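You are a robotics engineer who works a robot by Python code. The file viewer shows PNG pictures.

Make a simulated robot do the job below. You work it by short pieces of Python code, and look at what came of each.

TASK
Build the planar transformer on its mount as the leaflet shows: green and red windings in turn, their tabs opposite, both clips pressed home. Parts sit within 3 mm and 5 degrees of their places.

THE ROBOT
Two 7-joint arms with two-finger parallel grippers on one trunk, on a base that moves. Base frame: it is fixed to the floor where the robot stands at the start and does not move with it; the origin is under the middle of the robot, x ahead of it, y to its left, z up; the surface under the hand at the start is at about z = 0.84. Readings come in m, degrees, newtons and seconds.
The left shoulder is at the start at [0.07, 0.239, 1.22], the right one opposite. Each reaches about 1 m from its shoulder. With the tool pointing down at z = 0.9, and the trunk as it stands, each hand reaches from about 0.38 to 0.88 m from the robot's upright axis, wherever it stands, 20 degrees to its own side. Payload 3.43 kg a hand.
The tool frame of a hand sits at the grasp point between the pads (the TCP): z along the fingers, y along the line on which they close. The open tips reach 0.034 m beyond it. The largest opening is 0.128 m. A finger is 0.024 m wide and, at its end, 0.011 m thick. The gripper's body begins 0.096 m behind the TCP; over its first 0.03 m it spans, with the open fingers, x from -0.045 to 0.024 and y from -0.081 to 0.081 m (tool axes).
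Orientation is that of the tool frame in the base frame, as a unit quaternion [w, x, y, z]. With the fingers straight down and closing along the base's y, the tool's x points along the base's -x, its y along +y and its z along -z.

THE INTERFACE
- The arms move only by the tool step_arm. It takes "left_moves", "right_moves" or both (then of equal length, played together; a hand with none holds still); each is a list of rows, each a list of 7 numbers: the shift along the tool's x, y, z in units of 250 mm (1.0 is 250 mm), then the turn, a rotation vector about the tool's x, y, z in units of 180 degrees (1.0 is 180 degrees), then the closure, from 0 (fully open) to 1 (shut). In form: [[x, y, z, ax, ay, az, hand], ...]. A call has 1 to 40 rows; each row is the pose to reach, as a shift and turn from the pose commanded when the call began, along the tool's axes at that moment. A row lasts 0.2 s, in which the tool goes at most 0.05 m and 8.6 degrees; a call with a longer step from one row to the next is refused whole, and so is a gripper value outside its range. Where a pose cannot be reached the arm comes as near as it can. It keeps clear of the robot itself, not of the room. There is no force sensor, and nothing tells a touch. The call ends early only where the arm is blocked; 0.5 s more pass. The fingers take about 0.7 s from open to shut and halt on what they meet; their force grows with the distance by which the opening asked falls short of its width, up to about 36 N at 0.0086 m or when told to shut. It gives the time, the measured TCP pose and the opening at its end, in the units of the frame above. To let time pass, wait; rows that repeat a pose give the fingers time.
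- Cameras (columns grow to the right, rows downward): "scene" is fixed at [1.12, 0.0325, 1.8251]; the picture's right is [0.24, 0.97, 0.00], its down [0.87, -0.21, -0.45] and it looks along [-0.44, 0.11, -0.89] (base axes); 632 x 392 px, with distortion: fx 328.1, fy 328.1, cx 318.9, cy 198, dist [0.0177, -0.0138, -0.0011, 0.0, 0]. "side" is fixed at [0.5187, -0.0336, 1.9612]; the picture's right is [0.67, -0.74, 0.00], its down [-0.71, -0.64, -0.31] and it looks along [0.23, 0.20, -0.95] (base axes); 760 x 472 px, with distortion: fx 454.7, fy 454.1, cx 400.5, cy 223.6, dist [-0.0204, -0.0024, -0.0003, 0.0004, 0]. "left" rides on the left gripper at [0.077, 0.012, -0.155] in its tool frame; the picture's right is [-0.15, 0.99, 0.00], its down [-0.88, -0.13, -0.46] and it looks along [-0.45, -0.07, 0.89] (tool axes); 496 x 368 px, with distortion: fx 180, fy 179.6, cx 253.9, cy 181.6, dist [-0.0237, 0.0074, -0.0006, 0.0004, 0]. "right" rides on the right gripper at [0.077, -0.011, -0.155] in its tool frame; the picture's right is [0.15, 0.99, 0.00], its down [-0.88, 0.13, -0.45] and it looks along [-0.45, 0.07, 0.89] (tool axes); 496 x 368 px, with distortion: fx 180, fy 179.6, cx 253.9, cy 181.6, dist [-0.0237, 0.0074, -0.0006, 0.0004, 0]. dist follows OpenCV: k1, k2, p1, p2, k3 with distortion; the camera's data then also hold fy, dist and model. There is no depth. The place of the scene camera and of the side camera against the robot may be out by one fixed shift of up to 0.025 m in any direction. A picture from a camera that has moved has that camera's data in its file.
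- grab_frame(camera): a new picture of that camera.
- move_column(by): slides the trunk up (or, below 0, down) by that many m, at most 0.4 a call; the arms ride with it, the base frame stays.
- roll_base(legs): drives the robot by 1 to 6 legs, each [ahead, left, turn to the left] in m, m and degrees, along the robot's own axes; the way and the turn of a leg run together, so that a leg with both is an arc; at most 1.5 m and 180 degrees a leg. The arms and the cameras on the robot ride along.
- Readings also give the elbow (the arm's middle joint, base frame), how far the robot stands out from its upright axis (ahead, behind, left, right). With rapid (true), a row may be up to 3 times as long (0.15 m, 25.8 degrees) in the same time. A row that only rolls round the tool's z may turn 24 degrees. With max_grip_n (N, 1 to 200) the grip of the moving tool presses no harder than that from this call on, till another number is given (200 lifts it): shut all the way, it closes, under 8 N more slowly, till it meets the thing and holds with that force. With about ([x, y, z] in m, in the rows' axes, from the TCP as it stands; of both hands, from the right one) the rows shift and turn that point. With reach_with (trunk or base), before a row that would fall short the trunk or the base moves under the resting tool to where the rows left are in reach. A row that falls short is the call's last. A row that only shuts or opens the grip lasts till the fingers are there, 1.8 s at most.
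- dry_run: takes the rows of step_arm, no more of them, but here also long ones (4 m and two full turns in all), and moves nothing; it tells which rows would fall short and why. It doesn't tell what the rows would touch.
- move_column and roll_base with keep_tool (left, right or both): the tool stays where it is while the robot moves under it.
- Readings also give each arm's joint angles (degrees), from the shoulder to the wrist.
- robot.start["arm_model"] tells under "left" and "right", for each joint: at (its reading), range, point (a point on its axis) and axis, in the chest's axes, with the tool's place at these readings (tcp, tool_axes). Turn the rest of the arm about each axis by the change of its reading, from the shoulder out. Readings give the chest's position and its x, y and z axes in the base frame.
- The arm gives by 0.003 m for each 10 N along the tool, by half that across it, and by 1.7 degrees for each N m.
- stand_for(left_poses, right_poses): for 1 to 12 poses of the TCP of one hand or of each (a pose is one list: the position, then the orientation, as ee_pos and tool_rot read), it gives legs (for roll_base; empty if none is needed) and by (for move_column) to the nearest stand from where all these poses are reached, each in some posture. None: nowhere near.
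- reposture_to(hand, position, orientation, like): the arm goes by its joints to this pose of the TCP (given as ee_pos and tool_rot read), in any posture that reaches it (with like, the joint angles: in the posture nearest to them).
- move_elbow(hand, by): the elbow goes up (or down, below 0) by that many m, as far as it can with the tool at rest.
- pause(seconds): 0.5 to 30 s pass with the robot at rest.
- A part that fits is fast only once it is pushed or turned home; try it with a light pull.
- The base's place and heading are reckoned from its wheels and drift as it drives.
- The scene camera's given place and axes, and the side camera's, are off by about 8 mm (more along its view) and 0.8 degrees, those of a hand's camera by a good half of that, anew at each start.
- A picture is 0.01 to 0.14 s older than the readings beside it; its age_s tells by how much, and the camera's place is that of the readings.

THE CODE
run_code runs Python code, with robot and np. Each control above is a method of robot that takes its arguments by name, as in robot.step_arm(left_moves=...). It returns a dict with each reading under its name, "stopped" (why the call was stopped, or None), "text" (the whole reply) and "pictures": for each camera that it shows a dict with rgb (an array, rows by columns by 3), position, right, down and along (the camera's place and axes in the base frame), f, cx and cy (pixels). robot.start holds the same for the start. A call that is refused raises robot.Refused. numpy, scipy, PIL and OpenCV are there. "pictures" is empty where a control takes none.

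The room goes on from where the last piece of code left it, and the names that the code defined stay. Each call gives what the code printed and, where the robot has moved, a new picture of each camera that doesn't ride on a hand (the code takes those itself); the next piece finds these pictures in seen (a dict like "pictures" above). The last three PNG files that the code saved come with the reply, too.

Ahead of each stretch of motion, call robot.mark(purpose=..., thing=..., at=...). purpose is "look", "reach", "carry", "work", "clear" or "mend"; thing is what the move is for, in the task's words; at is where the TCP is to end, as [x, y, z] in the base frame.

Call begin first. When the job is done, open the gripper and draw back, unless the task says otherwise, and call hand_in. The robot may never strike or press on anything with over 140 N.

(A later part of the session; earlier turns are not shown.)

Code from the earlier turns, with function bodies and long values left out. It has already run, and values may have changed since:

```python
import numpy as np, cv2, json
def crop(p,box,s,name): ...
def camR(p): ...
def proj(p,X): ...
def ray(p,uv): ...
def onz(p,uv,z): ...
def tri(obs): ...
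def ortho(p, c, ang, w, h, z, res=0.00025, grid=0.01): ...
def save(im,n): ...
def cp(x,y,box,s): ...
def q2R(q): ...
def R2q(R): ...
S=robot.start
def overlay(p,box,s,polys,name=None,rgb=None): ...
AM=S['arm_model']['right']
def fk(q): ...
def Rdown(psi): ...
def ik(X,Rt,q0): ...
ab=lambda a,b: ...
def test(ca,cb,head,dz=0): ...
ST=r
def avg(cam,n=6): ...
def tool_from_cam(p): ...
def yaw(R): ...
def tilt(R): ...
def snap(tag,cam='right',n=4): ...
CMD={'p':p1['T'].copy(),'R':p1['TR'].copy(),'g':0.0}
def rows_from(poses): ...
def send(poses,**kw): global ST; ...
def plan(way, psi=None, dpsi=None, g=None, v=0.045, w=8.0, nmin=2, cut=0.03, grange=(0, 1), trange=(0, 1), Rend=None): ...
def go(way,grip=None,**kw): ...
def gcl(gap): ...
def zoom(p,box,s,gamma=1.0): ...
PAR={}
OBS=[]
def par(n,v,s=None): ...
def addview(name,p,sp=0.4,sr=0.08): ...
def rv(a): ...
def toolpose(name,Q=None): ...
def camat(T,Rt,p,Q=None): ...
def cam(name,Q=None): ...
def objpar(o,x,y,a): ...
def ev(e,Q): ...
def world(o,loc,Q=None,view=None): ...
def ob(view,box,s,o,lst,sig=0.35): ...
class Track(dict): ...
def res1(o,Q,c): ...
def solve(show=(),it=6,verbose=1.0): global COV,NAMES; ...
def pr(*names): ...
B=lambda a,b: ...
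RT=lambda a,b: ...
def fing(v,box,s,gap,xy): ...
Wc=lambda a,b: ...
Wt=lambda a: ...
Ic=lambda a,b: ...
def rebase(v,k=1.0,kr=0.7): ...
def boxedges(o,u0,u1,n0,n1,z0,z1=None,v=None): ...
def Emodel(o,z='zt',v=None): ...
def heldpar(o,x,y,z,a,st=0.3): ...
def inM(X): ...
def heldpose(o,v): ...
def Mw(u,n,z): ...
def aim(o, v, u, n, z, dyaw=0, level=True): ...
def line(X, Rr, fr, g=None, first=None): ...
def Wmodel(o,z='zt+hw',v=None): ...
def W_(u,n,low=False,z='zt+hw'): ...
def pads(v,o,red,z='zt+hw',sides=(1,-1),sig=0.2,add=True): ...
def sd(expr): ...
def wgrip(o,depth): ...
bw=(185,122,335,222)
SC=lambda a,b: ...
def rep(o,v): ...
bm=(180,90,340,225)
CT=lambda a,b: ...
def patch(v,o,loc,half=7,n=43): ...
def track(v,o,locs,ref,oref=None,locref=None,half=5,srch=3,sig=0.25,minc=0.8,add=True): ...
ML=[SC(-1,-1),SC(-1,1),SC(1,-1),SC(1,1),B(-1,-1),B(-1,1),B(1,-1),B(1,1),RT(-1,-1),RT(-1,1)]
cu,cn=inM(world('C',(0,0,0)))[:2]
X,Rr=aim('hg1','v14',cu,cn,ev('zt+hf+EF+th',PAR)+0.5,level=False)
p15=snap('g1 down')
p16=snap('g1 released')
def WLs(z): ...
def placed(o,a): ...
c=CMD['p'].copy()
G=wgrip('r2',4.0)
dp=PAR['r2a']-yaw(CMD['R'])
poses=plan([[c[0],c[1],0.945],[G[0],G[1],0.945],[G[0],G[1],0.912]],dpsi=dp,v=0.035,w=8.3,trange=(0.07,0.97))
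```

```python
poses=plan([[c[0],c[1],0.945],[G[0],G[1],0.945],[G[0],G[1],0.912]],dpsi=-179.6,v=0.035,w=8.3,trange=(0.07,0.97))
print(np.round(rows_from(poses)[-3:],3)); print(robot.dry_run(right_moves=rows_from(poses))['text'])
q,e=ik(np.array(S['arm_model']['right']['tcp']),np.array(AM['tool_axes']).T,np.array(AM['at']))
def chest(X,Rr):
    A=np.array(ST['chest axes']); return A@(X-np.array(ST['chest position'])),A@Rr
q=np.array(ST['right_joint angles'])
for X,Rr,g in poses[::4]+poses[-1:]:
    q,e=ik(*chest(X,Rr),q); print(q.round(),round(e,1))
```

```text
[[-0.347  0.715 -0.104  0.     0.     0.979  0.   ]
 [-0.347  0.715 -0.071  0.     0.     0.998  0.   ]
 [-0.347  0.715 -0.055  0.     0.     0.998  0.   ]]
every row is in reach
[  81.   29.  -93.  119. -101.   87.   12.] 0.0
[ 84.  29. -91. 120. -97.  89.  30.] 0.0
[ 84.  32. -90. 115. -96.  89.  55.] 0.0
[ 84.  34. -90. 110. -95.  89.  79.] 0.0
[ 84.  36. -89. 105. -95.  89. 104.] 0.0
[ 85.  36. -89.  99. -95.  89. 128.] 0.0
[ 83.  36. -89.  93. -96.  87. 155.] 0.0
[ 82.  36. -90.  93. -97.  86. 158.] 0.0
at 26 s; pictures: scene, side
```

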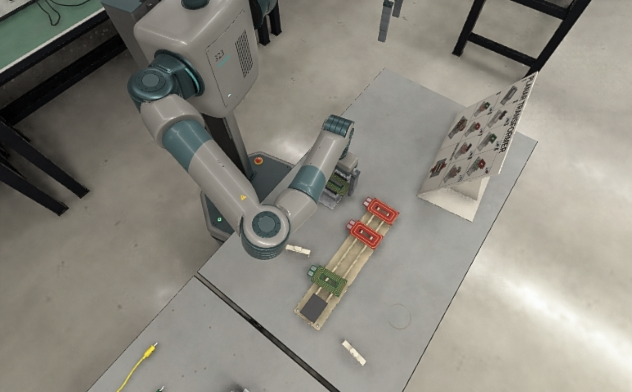

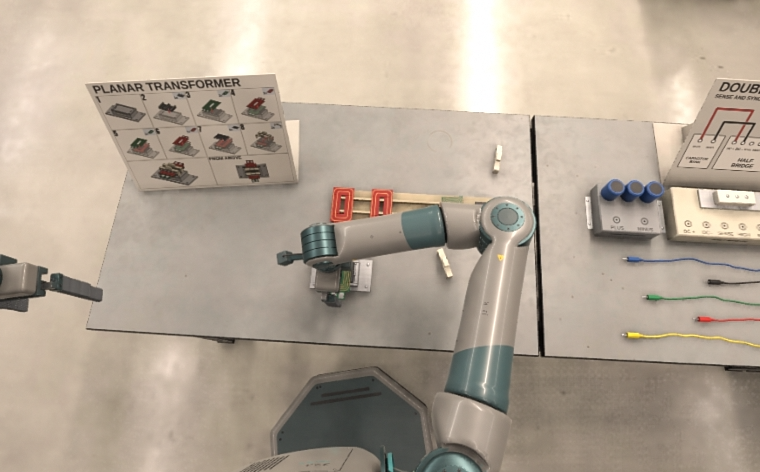

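```python
send(poses)
p17=snap('above r2'); addview('v17',p17,0.5)
overlay(cam('v17'),(170,60,496,235),5,sum([Wmodel(o) for o in ['r1','r2']],[])+Wmodel('s1','z1')+Emodel('C','zt+hf'),'a.png')
save(zoom(p17,(170,60,496,235),5),'b.png')
```

```text
t 32.2 stopped None cmd [0.7723 0.2775 0.912 ] read [0.773, 0.2784, 0.9131] gap 0.1278
above r2 # 16 read [0.773  0.2784 0.9131] cam-> [0.7728 0.2797 0.9126] yaw -49.65/-49.65 tilt [-0.2  -0.16] [-0.19 -0.28] gap 0.1278 q [79.0, 36.3, -83.6, 93.8, -98.7, 90.4, 157.7]
at 32 s; pictures: scene, side, a.png, b.png
```

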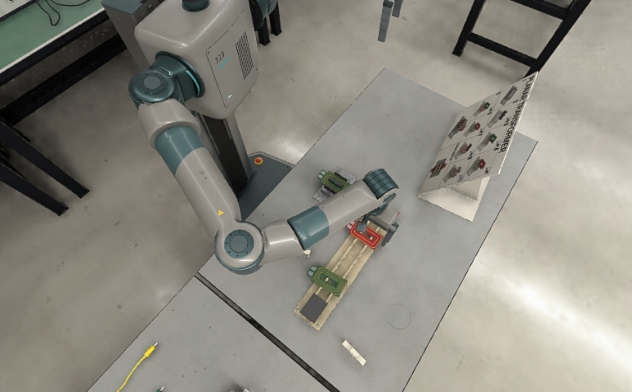

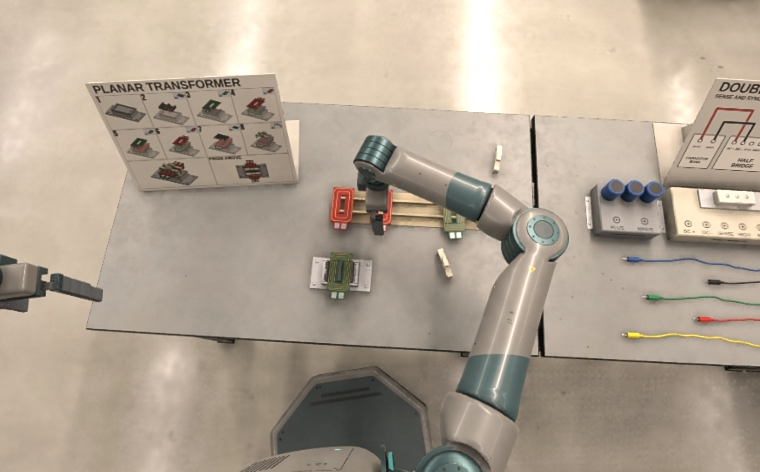

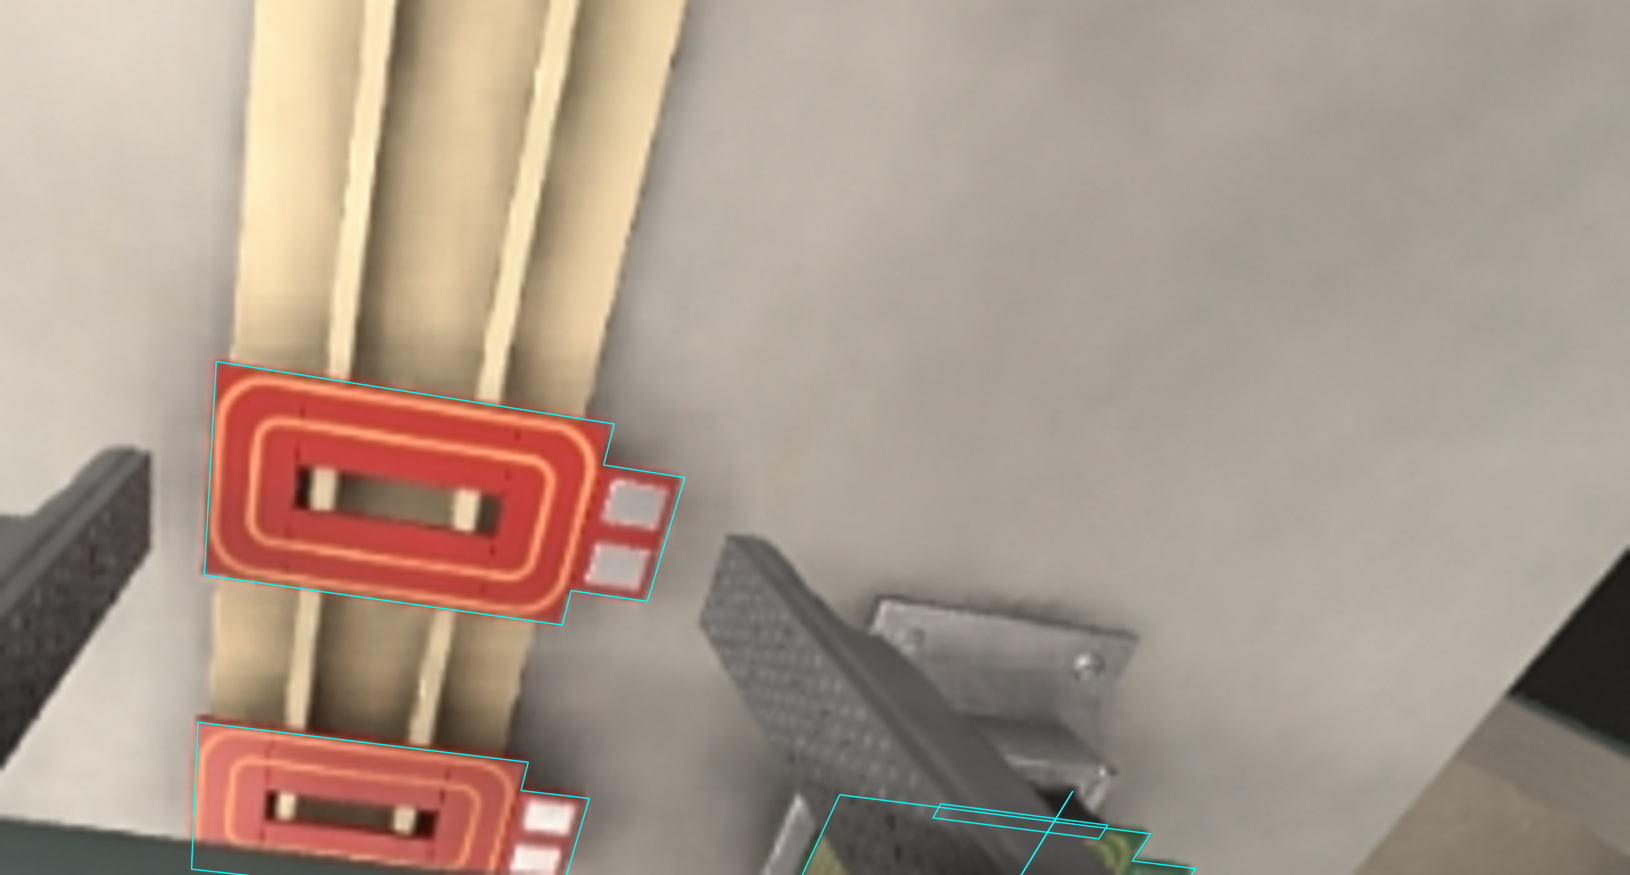

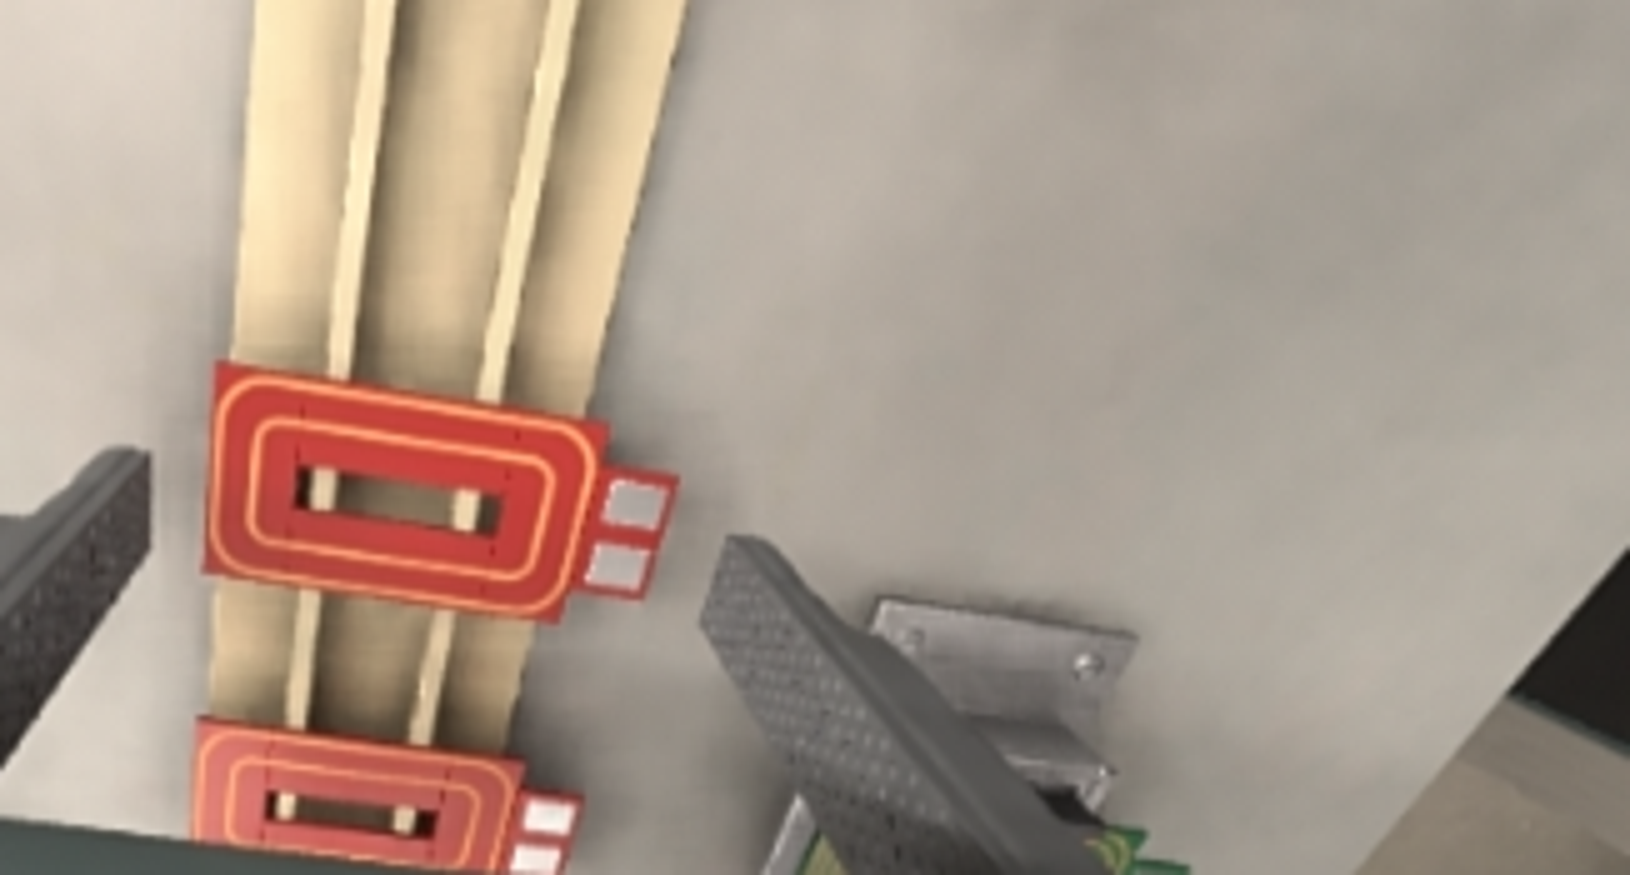

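```python
def RLs(z): return [W_(a,b,0,z) for a,b in [('Pu','-Pn'),('-Pu','-Pn'),('-21','-41'),('21','-41'),('-21','41'),('21','41'),('-12','-33'),('12','-33'),('-12','33'),('12','33')]]
track('v17','r2',RLs('zt+hw'),'v10',sig=0.2); track('v10','r2',RLs('zt+hw'),'v10',sig=0.2); track('v11','r2',RLs('zt+hw')[2:],'v10',sig=0.2)
track('v17','r1',[RLs('zt+hw')[i] for i in (0,1,3,5,7,9)],'v10','r2',sig=0.25,minc=0.7)
ob('v17',(170,60),5,'M',[(B(1,1),(879,599)),(B(1,-1),(1139,637)),(SC(1,1),(914,638)),(SC(1,-1),(1087,665)),(RT(1,-1),(1116,772))],0.4)
ob('v17',(170,60),5,'s1',[(W_('WW','-WL',1,'z1'),(1146,829)),(W_('TW','-TL',1,'z1'),(1191,866))],0.4)
ob('v17',(170,60),5,'r2',[(W_('WW','WL',1),(217,360)),(W_('WW','-WL',1),(611,423)),(W_('TW','-TL',1),(681,477)),(W_('-TW','-TL'),(644,600)),(W_('-WW','-WL'),(559,624)),(W_('-WW','WL'),(202,573))],0.4)
ob('v17',(170,60),5,'r1',[(W_('WW','WL',1),(197,715)),(W_('WW','-WL',1),(524,758)),(W_('TW','-TL',1),(586,795))],0.4)
solve(['zt','hw','th','hg1z','ct*','cr*','hr','hf','EH','EF','z1','r2*','r1*','WL','TL','fz'],verbose=1.4); print(sd('zt+hw+fz'),sd('zt+hf+EH-z1'),sd('z1-zt-hf-EF'),sd('z1-zt-hw'))
```

```text
track v17 r2 [('x', 0.44), ('x', 0.14), (0.03, 0.77, 0.91), (-0.13, 0.66, 0.97), (0.15, 0.57, 0.93), (0.02, 0.47, 0.98), (0.01, 0.85, 0.93), (-0.15, 0.68, 0.97), (0.14, 0.6, 0.95), (-0.02, 0.51, 0.97)]
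track v10 r2 [(0.02, 0.02, 0.94), (-0.01, -0.07, 0.94), (0.0, 0.0, 1.0), (-0.0, 0.0, 1.0), (0.0, -0.01, 1.0), (-0.0, -0.02, 1.0), (0.0, -0.0, 1.0), (-0.0, 0.0, 1.0), (0.0, -0.0, 1.0), (-0.0, -0.0, 1.0)]
track v11 r2 [(0.33, 0.09, 0.98), (-0.06, 0.09, 0.98), (0.31, -0.09, 0.98), (0.17, -0.29, 0.97), (0.07, 0.2, 0.98), (0.03, 0.09, 0.98), (0.25, -0.07, 0.98), (0.23, -0.15, 0.97)]
track v17 r1 [('x', 0.01), ('x', 0.12), (-0.07, 1.02, 0.93), (0.78, 0.57, 0.91), (-0.06, 0.81, 0.95), (0.56, 0.68, 0.94)]
rms 0.242 441
ctx=-0.28±0.31  crx=0.04±0.05  cty=-4.01±0.25  cry=0.33±0.06  ctz=-0.20±0.67  crz=-0.05±0.06  zt=838.82±0.78  hr=28.88±0.50  EH=14.84±0.35  EF=4.04±0.42  fz=34.01±0.30  WL=47.12±0.08  TL=67.62±0.11  hw=18.82±0.52  r1x=716.02±0.29  r1y=360.68±0.25  r1a=-50.10±0.20  r2x=780.34±0.22  r2y=284.16±0.20  r2a=-50.30±0.08  hf=25.20±0.50  th=1.51±0.22  hg1z=-30.18±0.76  z1=872.02±0.75
(np.float64(891.66), 0.64) (np.float64(6.85), 0.52) (np.float64(3.96), 0.58) (np.float64(14.38), 0.39)
at 32 s; pictures: none, as the robot has not moved
```

```python
rebase('v17',1.0,0.7)
X=wgrip('r2',4.0); Rr=Rdown(PAR['r2a'])
send(line(X,Rr,[0.25,0.6,0.88,1]))
p18=snap('at r2'); addview('v18',p18,0.5)
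track('v18','r2',RLs('zt+hw'),'v17',sig=0.15); track('v18','r1',[RLs('zt+hw')[i] for i in (0,3,5,7,9)],'v17',sig=0.25)
solve(['v18_t*'],verbose=2,it=3)
def intool(o,v,loc):
    T,Rt=toolpose(v); return (Rt.T@(world(o,loc,view=v)-T)*1000).round(2)
print('grip centre of top face in tool frame',intool('r2','v18','(0,(WL-TL)/2,zt+hw)'),'yaw',yaw(toolpose('v18')[1])-PAR['r2a'],tilt(toolpose('v18')[1]))
overlay(cam('v18'),bw,8,Wmodel('r2'),'a.png')
```

```text
rebase [0.4  1.2  0.99] [-0.21  0.18  0.06]
t 33.3 stopped None cmd [0.7725 0.2776 0.8876] read [0.7723, 0.2775, 0.8884] gap 0.1278
at r2 # 17 read [0.7723 0.2775 0.8884] cam-> [0.7725 0.2785 0.8874] yaw -50.57/-50.33 tilt [-0.05  0.15] [-0.08  0.04] gap 0.1278 q [76.9, 36.2, -84.2, 93.4, -100.7, 88.4, 158.4]
track v18 r2 [('x', 0.36), ('x', 0.7), (-0.2, 0.3, 0.96), (-0.17, 0.2, 0.98), (-0.41, 0.45, 0.97), (-0.35, 0.63, 0.98), (-0.16, 0.27, 0.98), (0.0, 0.41, 0.98), (-0.35, 0.56, 0.98), (-0.11, 0.5, 0.97)]
track v18 r1 [('x', 0.72), (-0.16, 0.14, 0.95), (-0.76, 0.52, 0.96), (-0.23, 0.51, 0.85), ('x', 0.69)]
rms 0.239 452
v18_tx=-0.26±0.27  v18_ty=-0.23±0.24  v18_tz=-0.38±0.28
grip centre of top face in tool frame [ 0.35 -0.2  29.87] yaw -0.20316313486305404 [-0.1   0.08]
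at 33 s; pictures: scene, side, a.png
```

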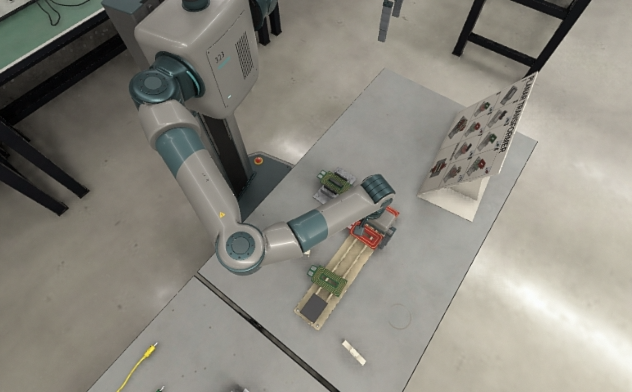

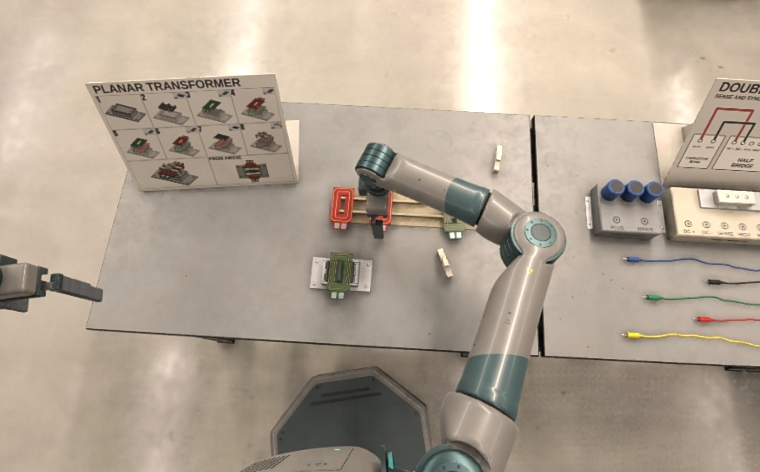

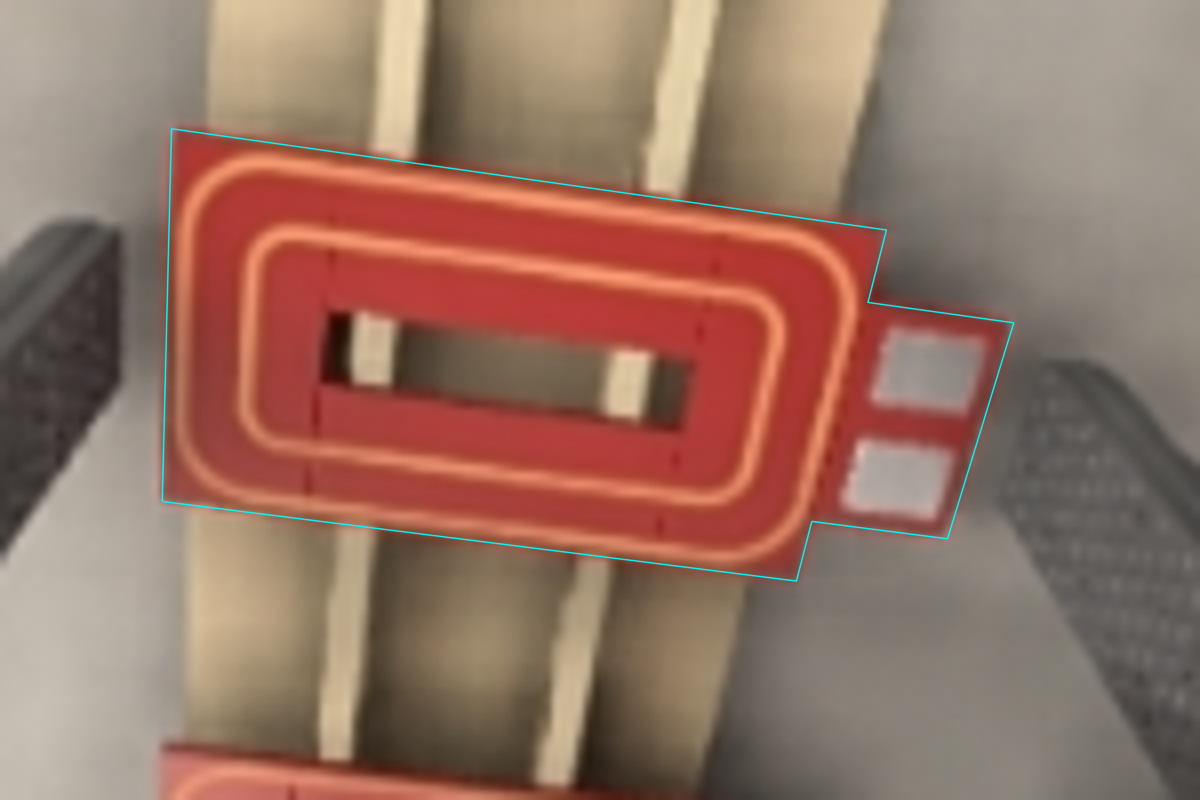

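```python
send([(CMD['p'],CMD['R'],1.0)],max_grip_n=12)
p19=snap('r2 gripped'); addview('v19',p19,0.5)
assert 0.111<p19['gap']<0.116
heldpar('hr2',0.35,10.3,-29.9,0,0.4); par('hr2z',-29.9,0.8)
track('v19','hr2',RLs('0')[2:],'v18','r2',RLs('zt+hw')[2:],sig=0.15)
solve(['hr2*'],verbose=2,it=3)
T=Mw(0,10.3,886+29.9)
robot.mark(purpose='carry',thing='first red winding',at=[T[0],T[1],0.906])
c=CMD['p'].copy()
poses=plan([[c[0],c[1],0.942],[T[0],T[1],0.942],T],dpsi=min(179.7,PAR['Ma']+180-yaw(CMD['R'])),v=0.035,w=8.3,trange=(0.06,0.95))
d=robot.dry_run(right_moves=rows_from(poses))['text']; print(d); assert 'every row' in d
send(poses)
p20=snap('r2 above'); addview('v20',p20,0.5)
track('v20','M',ML,'v14'); track('v20','hr2',RLs('0')[2:],'v19',sig=0.15)
solve(['hr2*','v20_t*'],verbose=2,it=3); rep('hr2','v20')
bm=(170,90,340,225)
save(zoom(p20,bm,8,0.85),'a.png')
```

```text
t 34.7 stopped None cmd [0.7725 0.2776 0.8876] read [0.7718, 0.2775, 0.8888] gap 0.1132
r2 gripped # 18 read [0.7718 0.2775 0.8888] cam-> [0.7725 0.278  0.889 ] yaw -50.57/-50.44 tilt [-0.05  0.15] [0.01 0.2 ] gap 0.1132 q [76.9, 36.3, -84.2, 93.7, -100.9, 88.3, 158.6]
track v19 hr2 [(0.22, -0.48, 0.99), (0.11, -0.35, 0.99), (0.07, -0.36, 0.98), (-0.13, -0.15, 0.99), (0.05, -0.32, 0.99), (0.13, -0.22, 0.98), (0.01, -0.35, 0.98), (-0.09, -0.32, 0.99)]
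rms 0.237 460
hr2x=0.41±0.19  hr2y=10.00±0.12  hr2z=-29.86±0.53  hr2a=0.18±0.15  hr2tx=-0.11±0.31  hr2ty=-0.17±0.31
every row is in reach
t 40.7 stopped None cmd [0.5948 0.2438 0.9159] read [0.5949, 0.2462, 0.9165] gap 0.1132
r2 above # 19 read [0.5949 0.2462 0.9165] cam-> [0.5956 0.2444 0.9171] yaw 129.43/129.48 tilt [0.26 0.01] [ 0.28 -0.06] gap 0.1132 q [81.7, 29.1, -90.8, 117.0, -99.0, 89.2, 9.8]
track v20 M [(0.84, 0.06, 0.9), (0.92, 0.51, 0.85), (1.16, 0.48, 0.93), (0.87, 0.75, 0.82), (0.38, -0.1, 0.87), (0.78, 0.38, 0.93), (1.38, 0.01, 0.92), (0.86, 0.7, 0.94), ('x', 0.76), ('x', 0.59)]
track v20 hr2 [(0.02, 0.01, 0.9), (0.03, 0.01, 0.91), (0.0, 0.0, 0.98), (0.04, 0.03, 0.98), (0.01, -0.01, 0.93), (0.03, -0.04, 0.88), (0.0, 0.01, 0.99), (0.01, 0.01, 0.98)]
rms 0.234 476
hr2x=0.44±0.18  hr2y=10.02±0.11  hr2z=-29.82±0.52  hr2a=0.19±0.12  hr2tx=-0.11±0.26  hr2ty=-0.17±0.26  v20_tx=-0.56±0.22  v20_ty=0.25±0.23  v20_tz=-0.49±0.33
held in mount frame [ -1.91   1.38 886.47] yaw -0.09 tilt [-0.24 -0.19] | core [ 0.12 -0.18] -0.19 top 878.88 floor 868.07
at 41 s; pictures: scene, side, a.png
```

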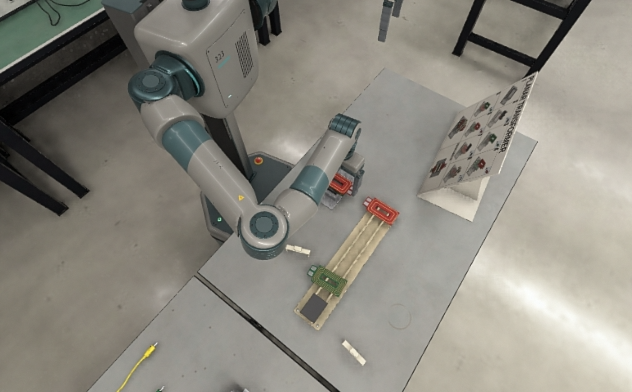

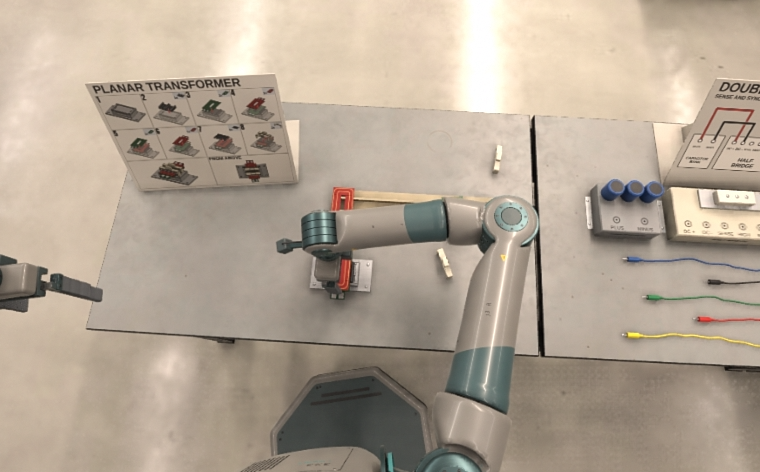

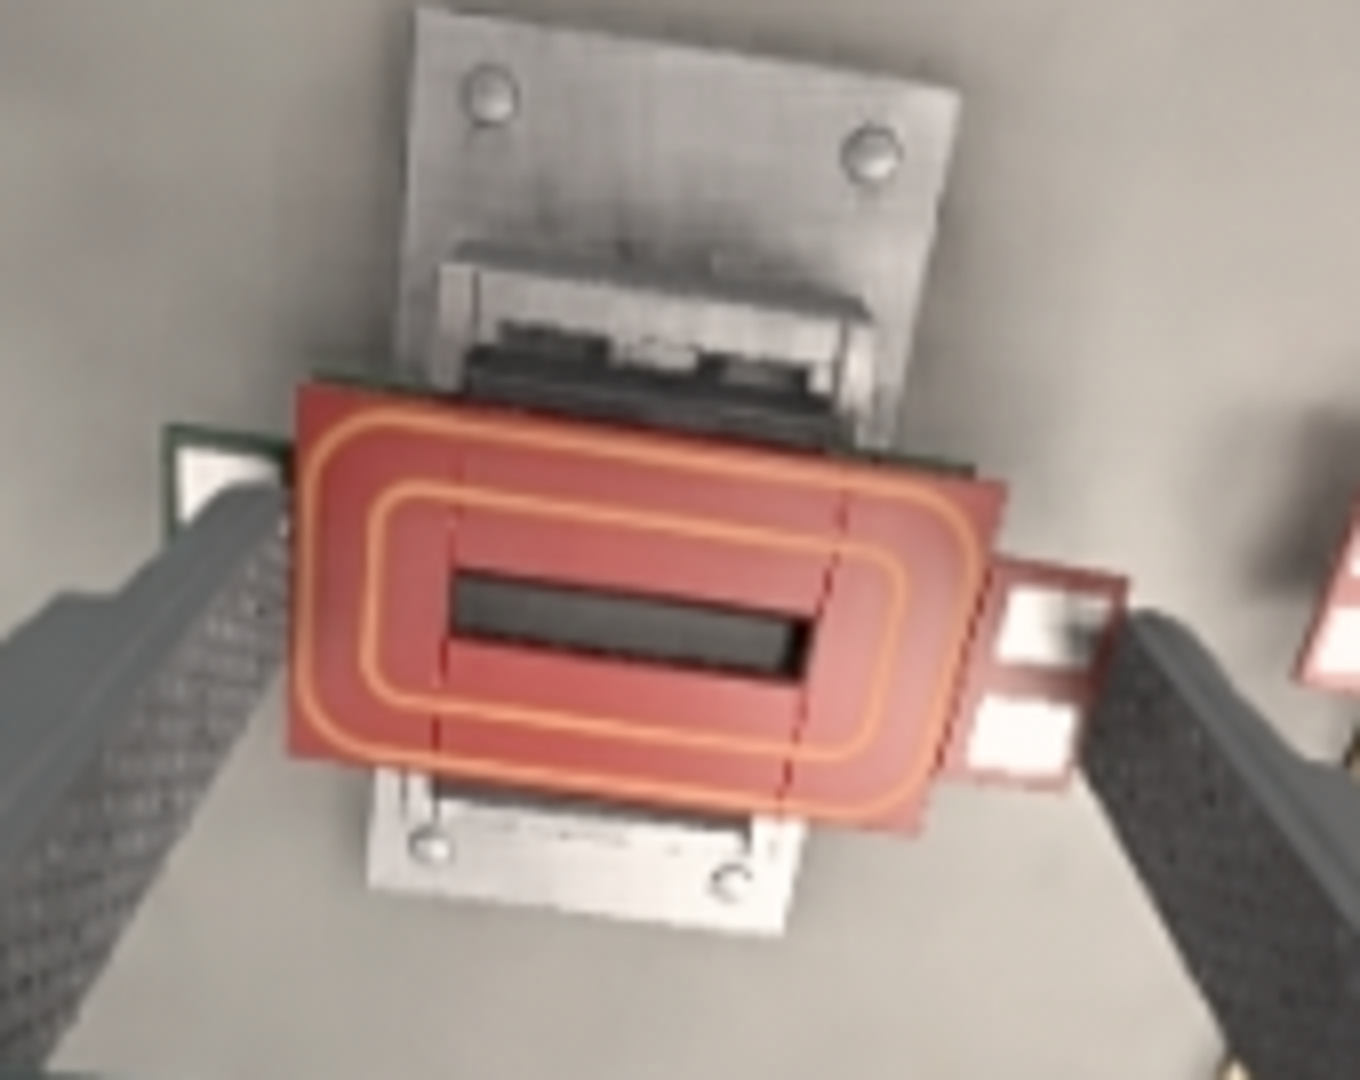

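```python
X,Rr=aim('hr2','v20',0.05,0.05,882.4,dyaw=180-0.1,level=False)
send(line(X,Rr,[0.4,1]))
p21=snap('r2 at top'); addview('v21',p21,0.5)
track('v21','M',ML,'v20'); track('v21','hr2',RLs('0')[2:],'v19',sig=0.15)
solve(['v21_t*'],verbose=2,it=3); rep('hr2','v21')
save(zoom(p21,bm,8,0.85),'a.png')
```

```text
t 41.6 stopped None cmd [0.5951 0.2414 0.9118] read [0.5952, 0.2429, 0.9129] gap 0.1132
r2 at top # 20 read [0.5952 0.2429 0.9129] cam-> [0.5955 0.2427 0.9119] yaw 129.33/129.29 tilt [0.26 0.01] [ 0.28 -0.09] gap 0.1132 q [81.3, 29.3, -91.0, 117.3, -99.5, 89.0, 10.0]
track v21 M [(0.56, 0.59, 0.9), (0.45, 0.57, 0.91), (0.6, 0.36, 0.9), (0.89, 0.22, 0.87), (1.17, 0.64, 0.86), (0.27, 0.69, 0.91), (0.28, 0.83, 0.93), (0.51, 0.51, 0.89), (0.64, 0.53, 0.83), (0.98, 0.44, 0.88)]
track v21 hr2 [(0.03, 0.0, 0.89), (0.04, -0.01, 0.9), (0.01, -0.0, 0.98), (0.05, 0.04, 0.98), (-0.01, -0.04, 0.93), (0.04, -0.02, 0.87), (0.01, 0.02, 0.99), (0.01, -0.0, 0.98)]
rms 0.232 494
v21_tx=-0.73±0.20  v21_ty=0.16±0.21  v21_tz=0.04±0.32
held in mount frame [-6.0000e-02 -3.7000e-01  8.8262e+02] yaw -0.2 tilt [-0.23 -0.13] | core [ 0.11 -0.18] -0.19 top 878.91 floor 868.11
at 42 s; pictures: scene, side, a.png
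```

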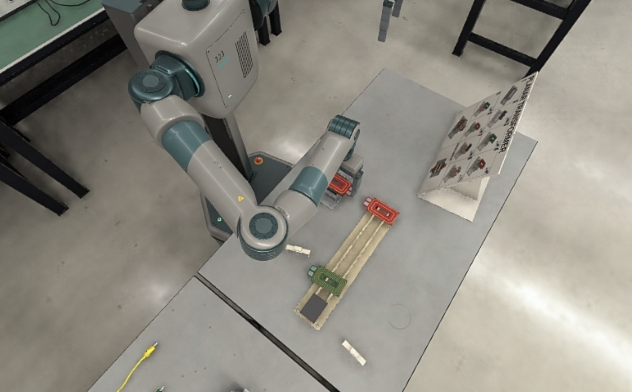

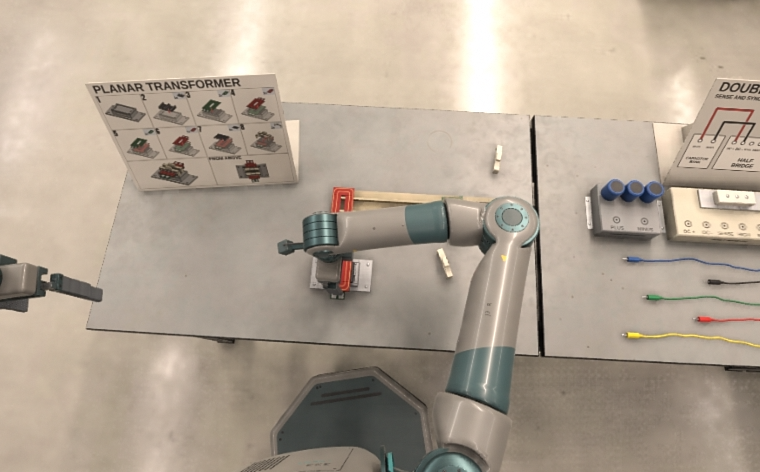

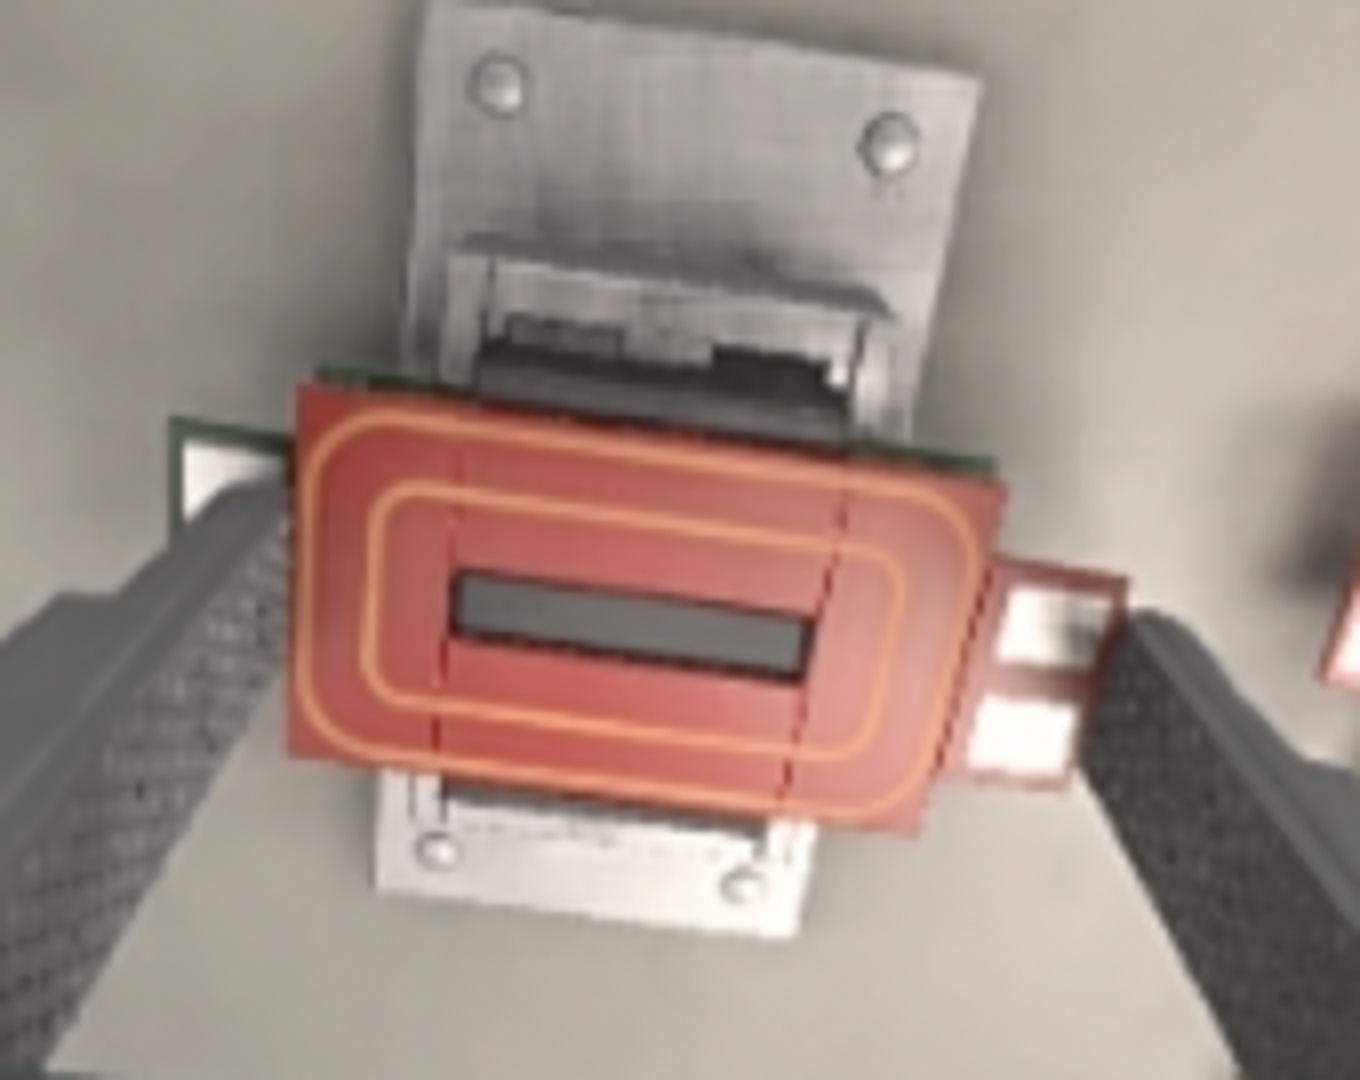

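```python
X,Rr=aim('hr2','v21',0.05,-0.1,877.0,dyaw=180-0.15,level=False)
send(line(X,Rr,[0.3,0.7,1]))
p22=snap('r2 down'); addview('v22',p22,0.5)
track('v22','M',ML,'v21'); track('v22','hr2',RLs('0')[2:],'v19',sig=0.15)
solve(['v22_t*'],verbose=2,it=3); rep('hr2','v22')
save(zoom(p22,bm,7,0.85),'a.png')
```

```text
t 42.9 stopped None cmd [0.5953 0.2415 0.9062] read [0.5957, 0.2419, 0.9066] gap 0.1132
r2 down # 21 read [0.5957 0.2419 0.9066] cam-> [0.5953 0.2419 0.9065] yaw 129.33/129.41 tilt [0.26 0.01] [ 0.16 -0.15] gap 0.1132 q [81.9, 29.3, -92.2, 117.2, -99.3, 87.9, 9.9]
track v22 M [(1.02, -0.03, 0.93), (1.11, -0.28, 0.95), (0.99, 0.05, 0.91), (0.92, -0.01, 0.89), (1.08, -0.28, 0.93), (1.12, -0.35, 0.92), (0.71, -0.23, 0.94), (1.07, -0.28, 0.9), ('x', 0.79), (0.78, -0.24, 0.92)]
track v22 hr2 [(0.02, 0.01, 0.9), (0.05, -0.01, 0.89), (0.0, -0.0, 0.98), (0.05, 0.04, 0.98), (-0.01, -0.03, 0.91), (0.04, -0.03, 0.85), (-0.01, 0.03, 0.99), (0.01, 0.0, 0.98)]
rms 0.228 511
v22_tx=-0.43±0.19  v22_ty=0.75±0.20  v22_tz=0.13±0.31
held in mount frame [ 3.6000e-01 -2.2000e-01  8.7694e+02] yaw -0.16 tilt [-0.17 -0.14] | core [ 0.11 -0.17] -0.19 top 878.96 floor 868.16
at 43 s; pictures: scene, side, a.png
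```

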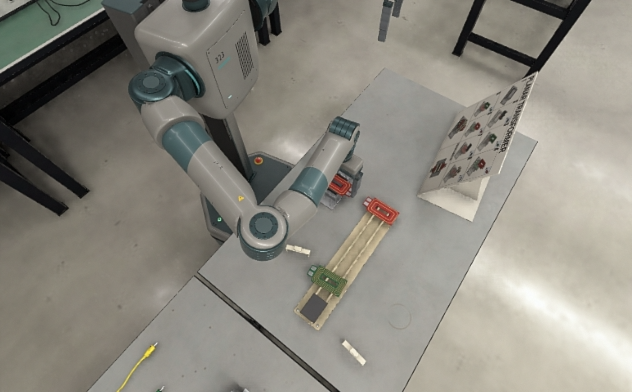

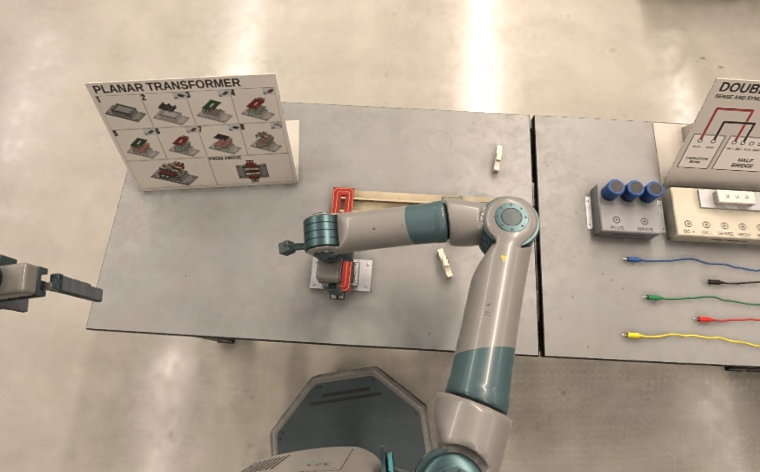

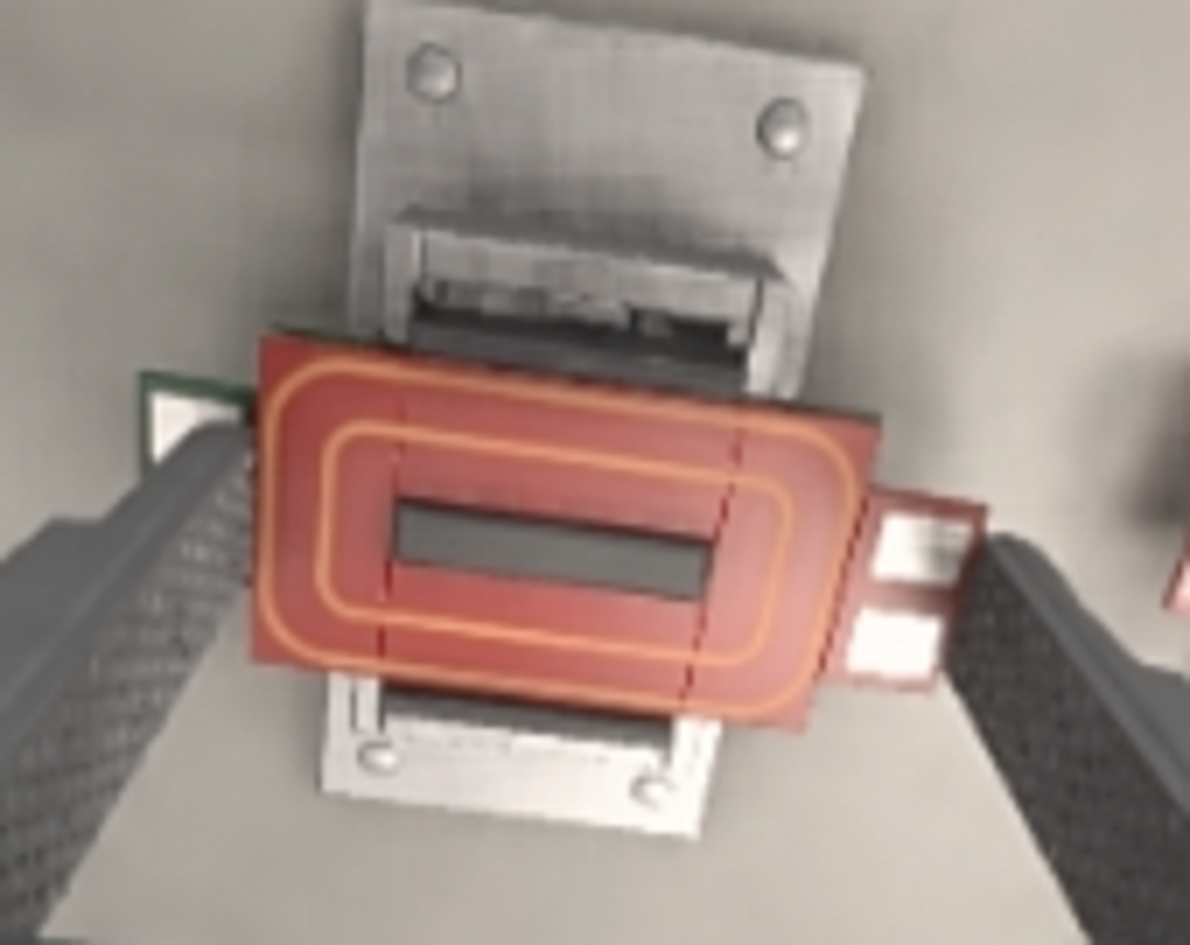

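```python
robot.mark(purpose='clear',thing='first red winding',at=[CMD['p'][0],CMD['p'][1],0.94])
send([(CMD['p'],CMD['R'],0.0)])
p23=snap('r2 released'); addview('v23',p23,0.5)
track('v23','M',ML,'v22')
placed('s2',180); par('z2',874,3); solve([],verbose=2,it=2)
def RL2(z): return RLs(z)+[W_(a,b,0,z) for a,b in [('-WW','WL'),('-WW','-WL'),('TW','-TL'),('-TW','-TL')]]
track('v23','s2',RL2('z2'),'v22','hr2',RL2('0'),minc=0.75,sig=0.15); track('v22','hr2',RL2('0')[10:],'v22',sig=0.15)
solve(['z1','z2','s2*','v23_t*'],verbose=2,it=3); print(inM(world('s2',(0,0,PAR['z2']))),sd('z2-z1'))
save(zoom(p23,bm,7,0.85),'a.png')
```

```text
t 44.7 stopped None cmd [0.5953 0.2415 0.9062] read [0.5962, 0.242, 0.9052] gap 0.1279
r2 released # 22 read [0.5962 0.242  0.9052] cam-> [0.5958 0.2426 0.9037] yaw 129.33/129.37 tilt [ 0.01 -0.26] [ 0.05 -0.27] gap 0.1279 q [81.8, 29.4, -92.2, 117.0, -99.3, 87.8, 9.7]
track v23 M [(0.33, 0.13, 0.9), (0.26, -0.09, 0.93), (-0.31, 0.12, 0.9), (-0.46, -0.22, 0.97), (0.79, 0.57, 0.9), (0.63, -0.17, 0.94), (-0.56, 0.47, 0.97), (-0.48, -0.3, 0.98), ('x', 0.75), (0.23, -0.04, 0.89)]
rms 0.227 520

track v23 s2 [('x', 0.29), (-1.64, -0.26, 0.9), (-1.95, -0.49, 0.94), (-1.0, -0.29, 0.93), (-0.17, 0.14, 0.98), (-0.24, 0.48, 0.98), (-1.58, -0.27, 0.94), (-1.05, -0.05, 0.88), (-0.41, 0.29, 0.97), (-0.26, 0.53, 0.98), (0.2, 0.32, 0.91), (-1.85, -0.39, 0.84), (-1.3, -1.4, 0.77), ('x', 0.42)]
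track v22 hr2 [(-0.0, -0.02, 1.0), (-0.01, -0.0, 1.0), (0.0, 0.0, 1.0), (-0.0, 0.0, 1.0)]
rms 0.227 536
z1=871.98±0.60  v23_tx=-0.25±0.19  v23_ty=0.32±0.20  v23_tz=0.89±0.31  s2x=587.00±0.22  s2y=236.81±0.22  s2a=129.09±0.11  z2=875.63±0.62
[ 1.65890233e-01 -1.69796872e-01  8.75634864e+02] (np.float64(3.66), 0.5)
at 45 s; pictures: scene, side, a.png
```

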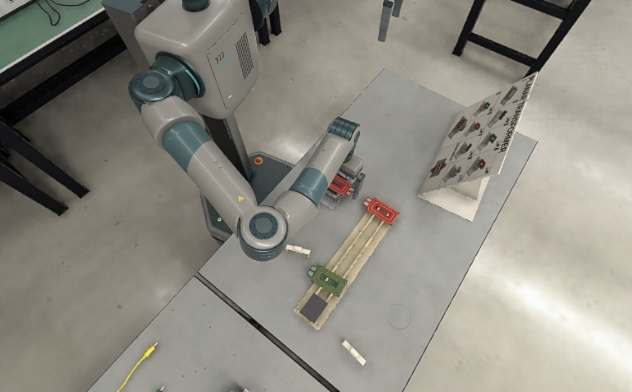

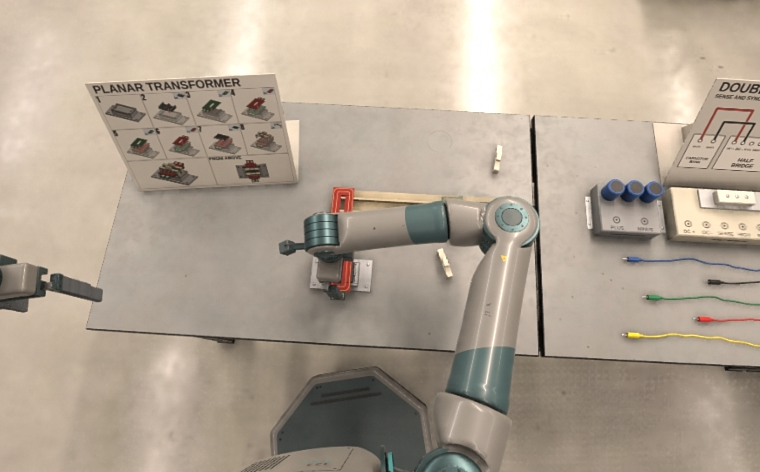

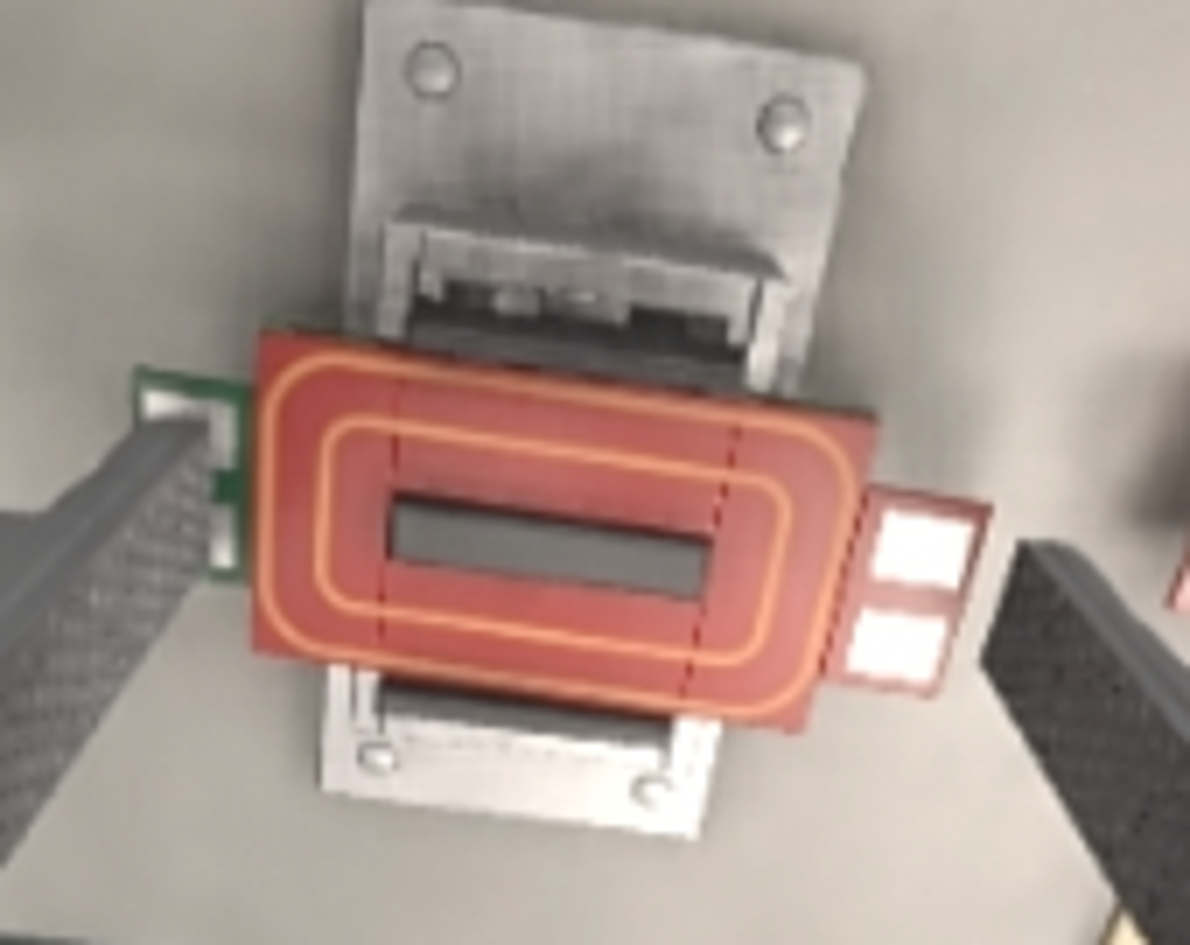

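```python
OBS[:]=[o for o in OBS if not(o['v']=='v23' and o['o']=='s2')]
c=CMD['p'].copy()
send([(c+[0,0,dz],CMD['R'],0.0) for dz in (0.006,0.016,0.026)])
p24=snap('above s2'); addview('v24',p24,0.5)
track('v24','M',ML,'v22'); PAR['z2']=874; solve([],verbose=2,it=2)
track('v24','s2',RL2('z2'),'v22','hr2',RL2('0'),minc=0.75,sig=0.15)
track('v24','s1',[WLs('z1')[i] for i in (4,7)],'v16',minc=0.7,sig=0.2)
solve(['z1','z2','s2*','v24_t*'],verbose=2,it=3); print(inM(world('s2',(0,0,PAR['z2']))),sd('z2-z1'))
C24=cam('v24'); print([ (proj(C24,world(o['o'],o['loc']))-o['uv']).round(2) for o in OBS if o['v']=='v24' and o['o']!='M'])
save(zoom(p24,(180,85,330,215),9,0.85),'a.png')
```

```text
t 45.9 stopped None cmd [0.5953 0.2415 0.9322] read [0.5945, 0.2425, 0.9317] gap 0.1279
above s2 # 23 read [0.5945 0.2425 0.9317] cam-> [0.5944 0.2418 0.9302] yaw 129.43/129.34 tilt [ 0.05 -0.15] [ 0.15 -0.12] gap 0.1279 q [83.9, 29.4, -90.6, 117.9, -96.6, 89.4, 10.3]
track v24 M [(-0.08, -0.42, 0.86), (-0.52, -0.51, 0.88), (-0.46, -0.46, 0.89), (-0.51, -0.42, 0.89), (-0.33, -0.47, 0.94), (-0.09, -0.28, 0.89), (-0.4, -0.98, 0.89), (-0.35, -0.32, 0.93), ('x', 0.64), (-0.04, 0.06, 0.84)]
rms 0.225 533

track v24 s2 [('x', 0.3), (1.01, 0.43, 0.9), (0.32, 0.07, 0.9), (0.33, 0.22, 0.95), (-0.9, -0.06, 0.98), (-0.76, 0.51, 0.97), (0.32, 0.06, 0.93), (0.27, 0.33, 0.9), (-0.78, 0.08, 0.97), (-0.81, 0.46, 0.96), (-0.65, 0.19, 0.86), (1.06, -0.73, 0.84), (0.99, 0.2, 0.78), ('x', 0.31)]
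track v24 s1 [(0.67, -0.96, 0.91), ('x', 0.47)]
rms 0.225 546
z1=872.28±0.60  s2x=586.87±0.22  s2y=236.70±0.22  s2a=129.94±0.11  z2=874.08±0.64  v24_tx=0.37±0.20  v24_ty=0.12±0.21  v24_tz=-0.24±0.32
[ 1.88380525e-01 -3.22634871e-01  8.74082498e+02] (np.float64(1.8), 0.5)
[array([0.25, 0.24]), array([ 0.19, -0.07]), array([-0.18, -0.16]), array([-0.02, -0.07]), array([-0.08, -0.01]), array([ 0.06, -0.  ]), array([-0.  , -0.07]), array([ 0.  , -0.07]), array([ 0.01, -0.13]), array([0.2 , 0.17]), array([-0.39,  0.27]), array([-0.13,  0.07]), array([ 0.47, -0.25])]
at 46 s; pictures: scene, side, a.png
```

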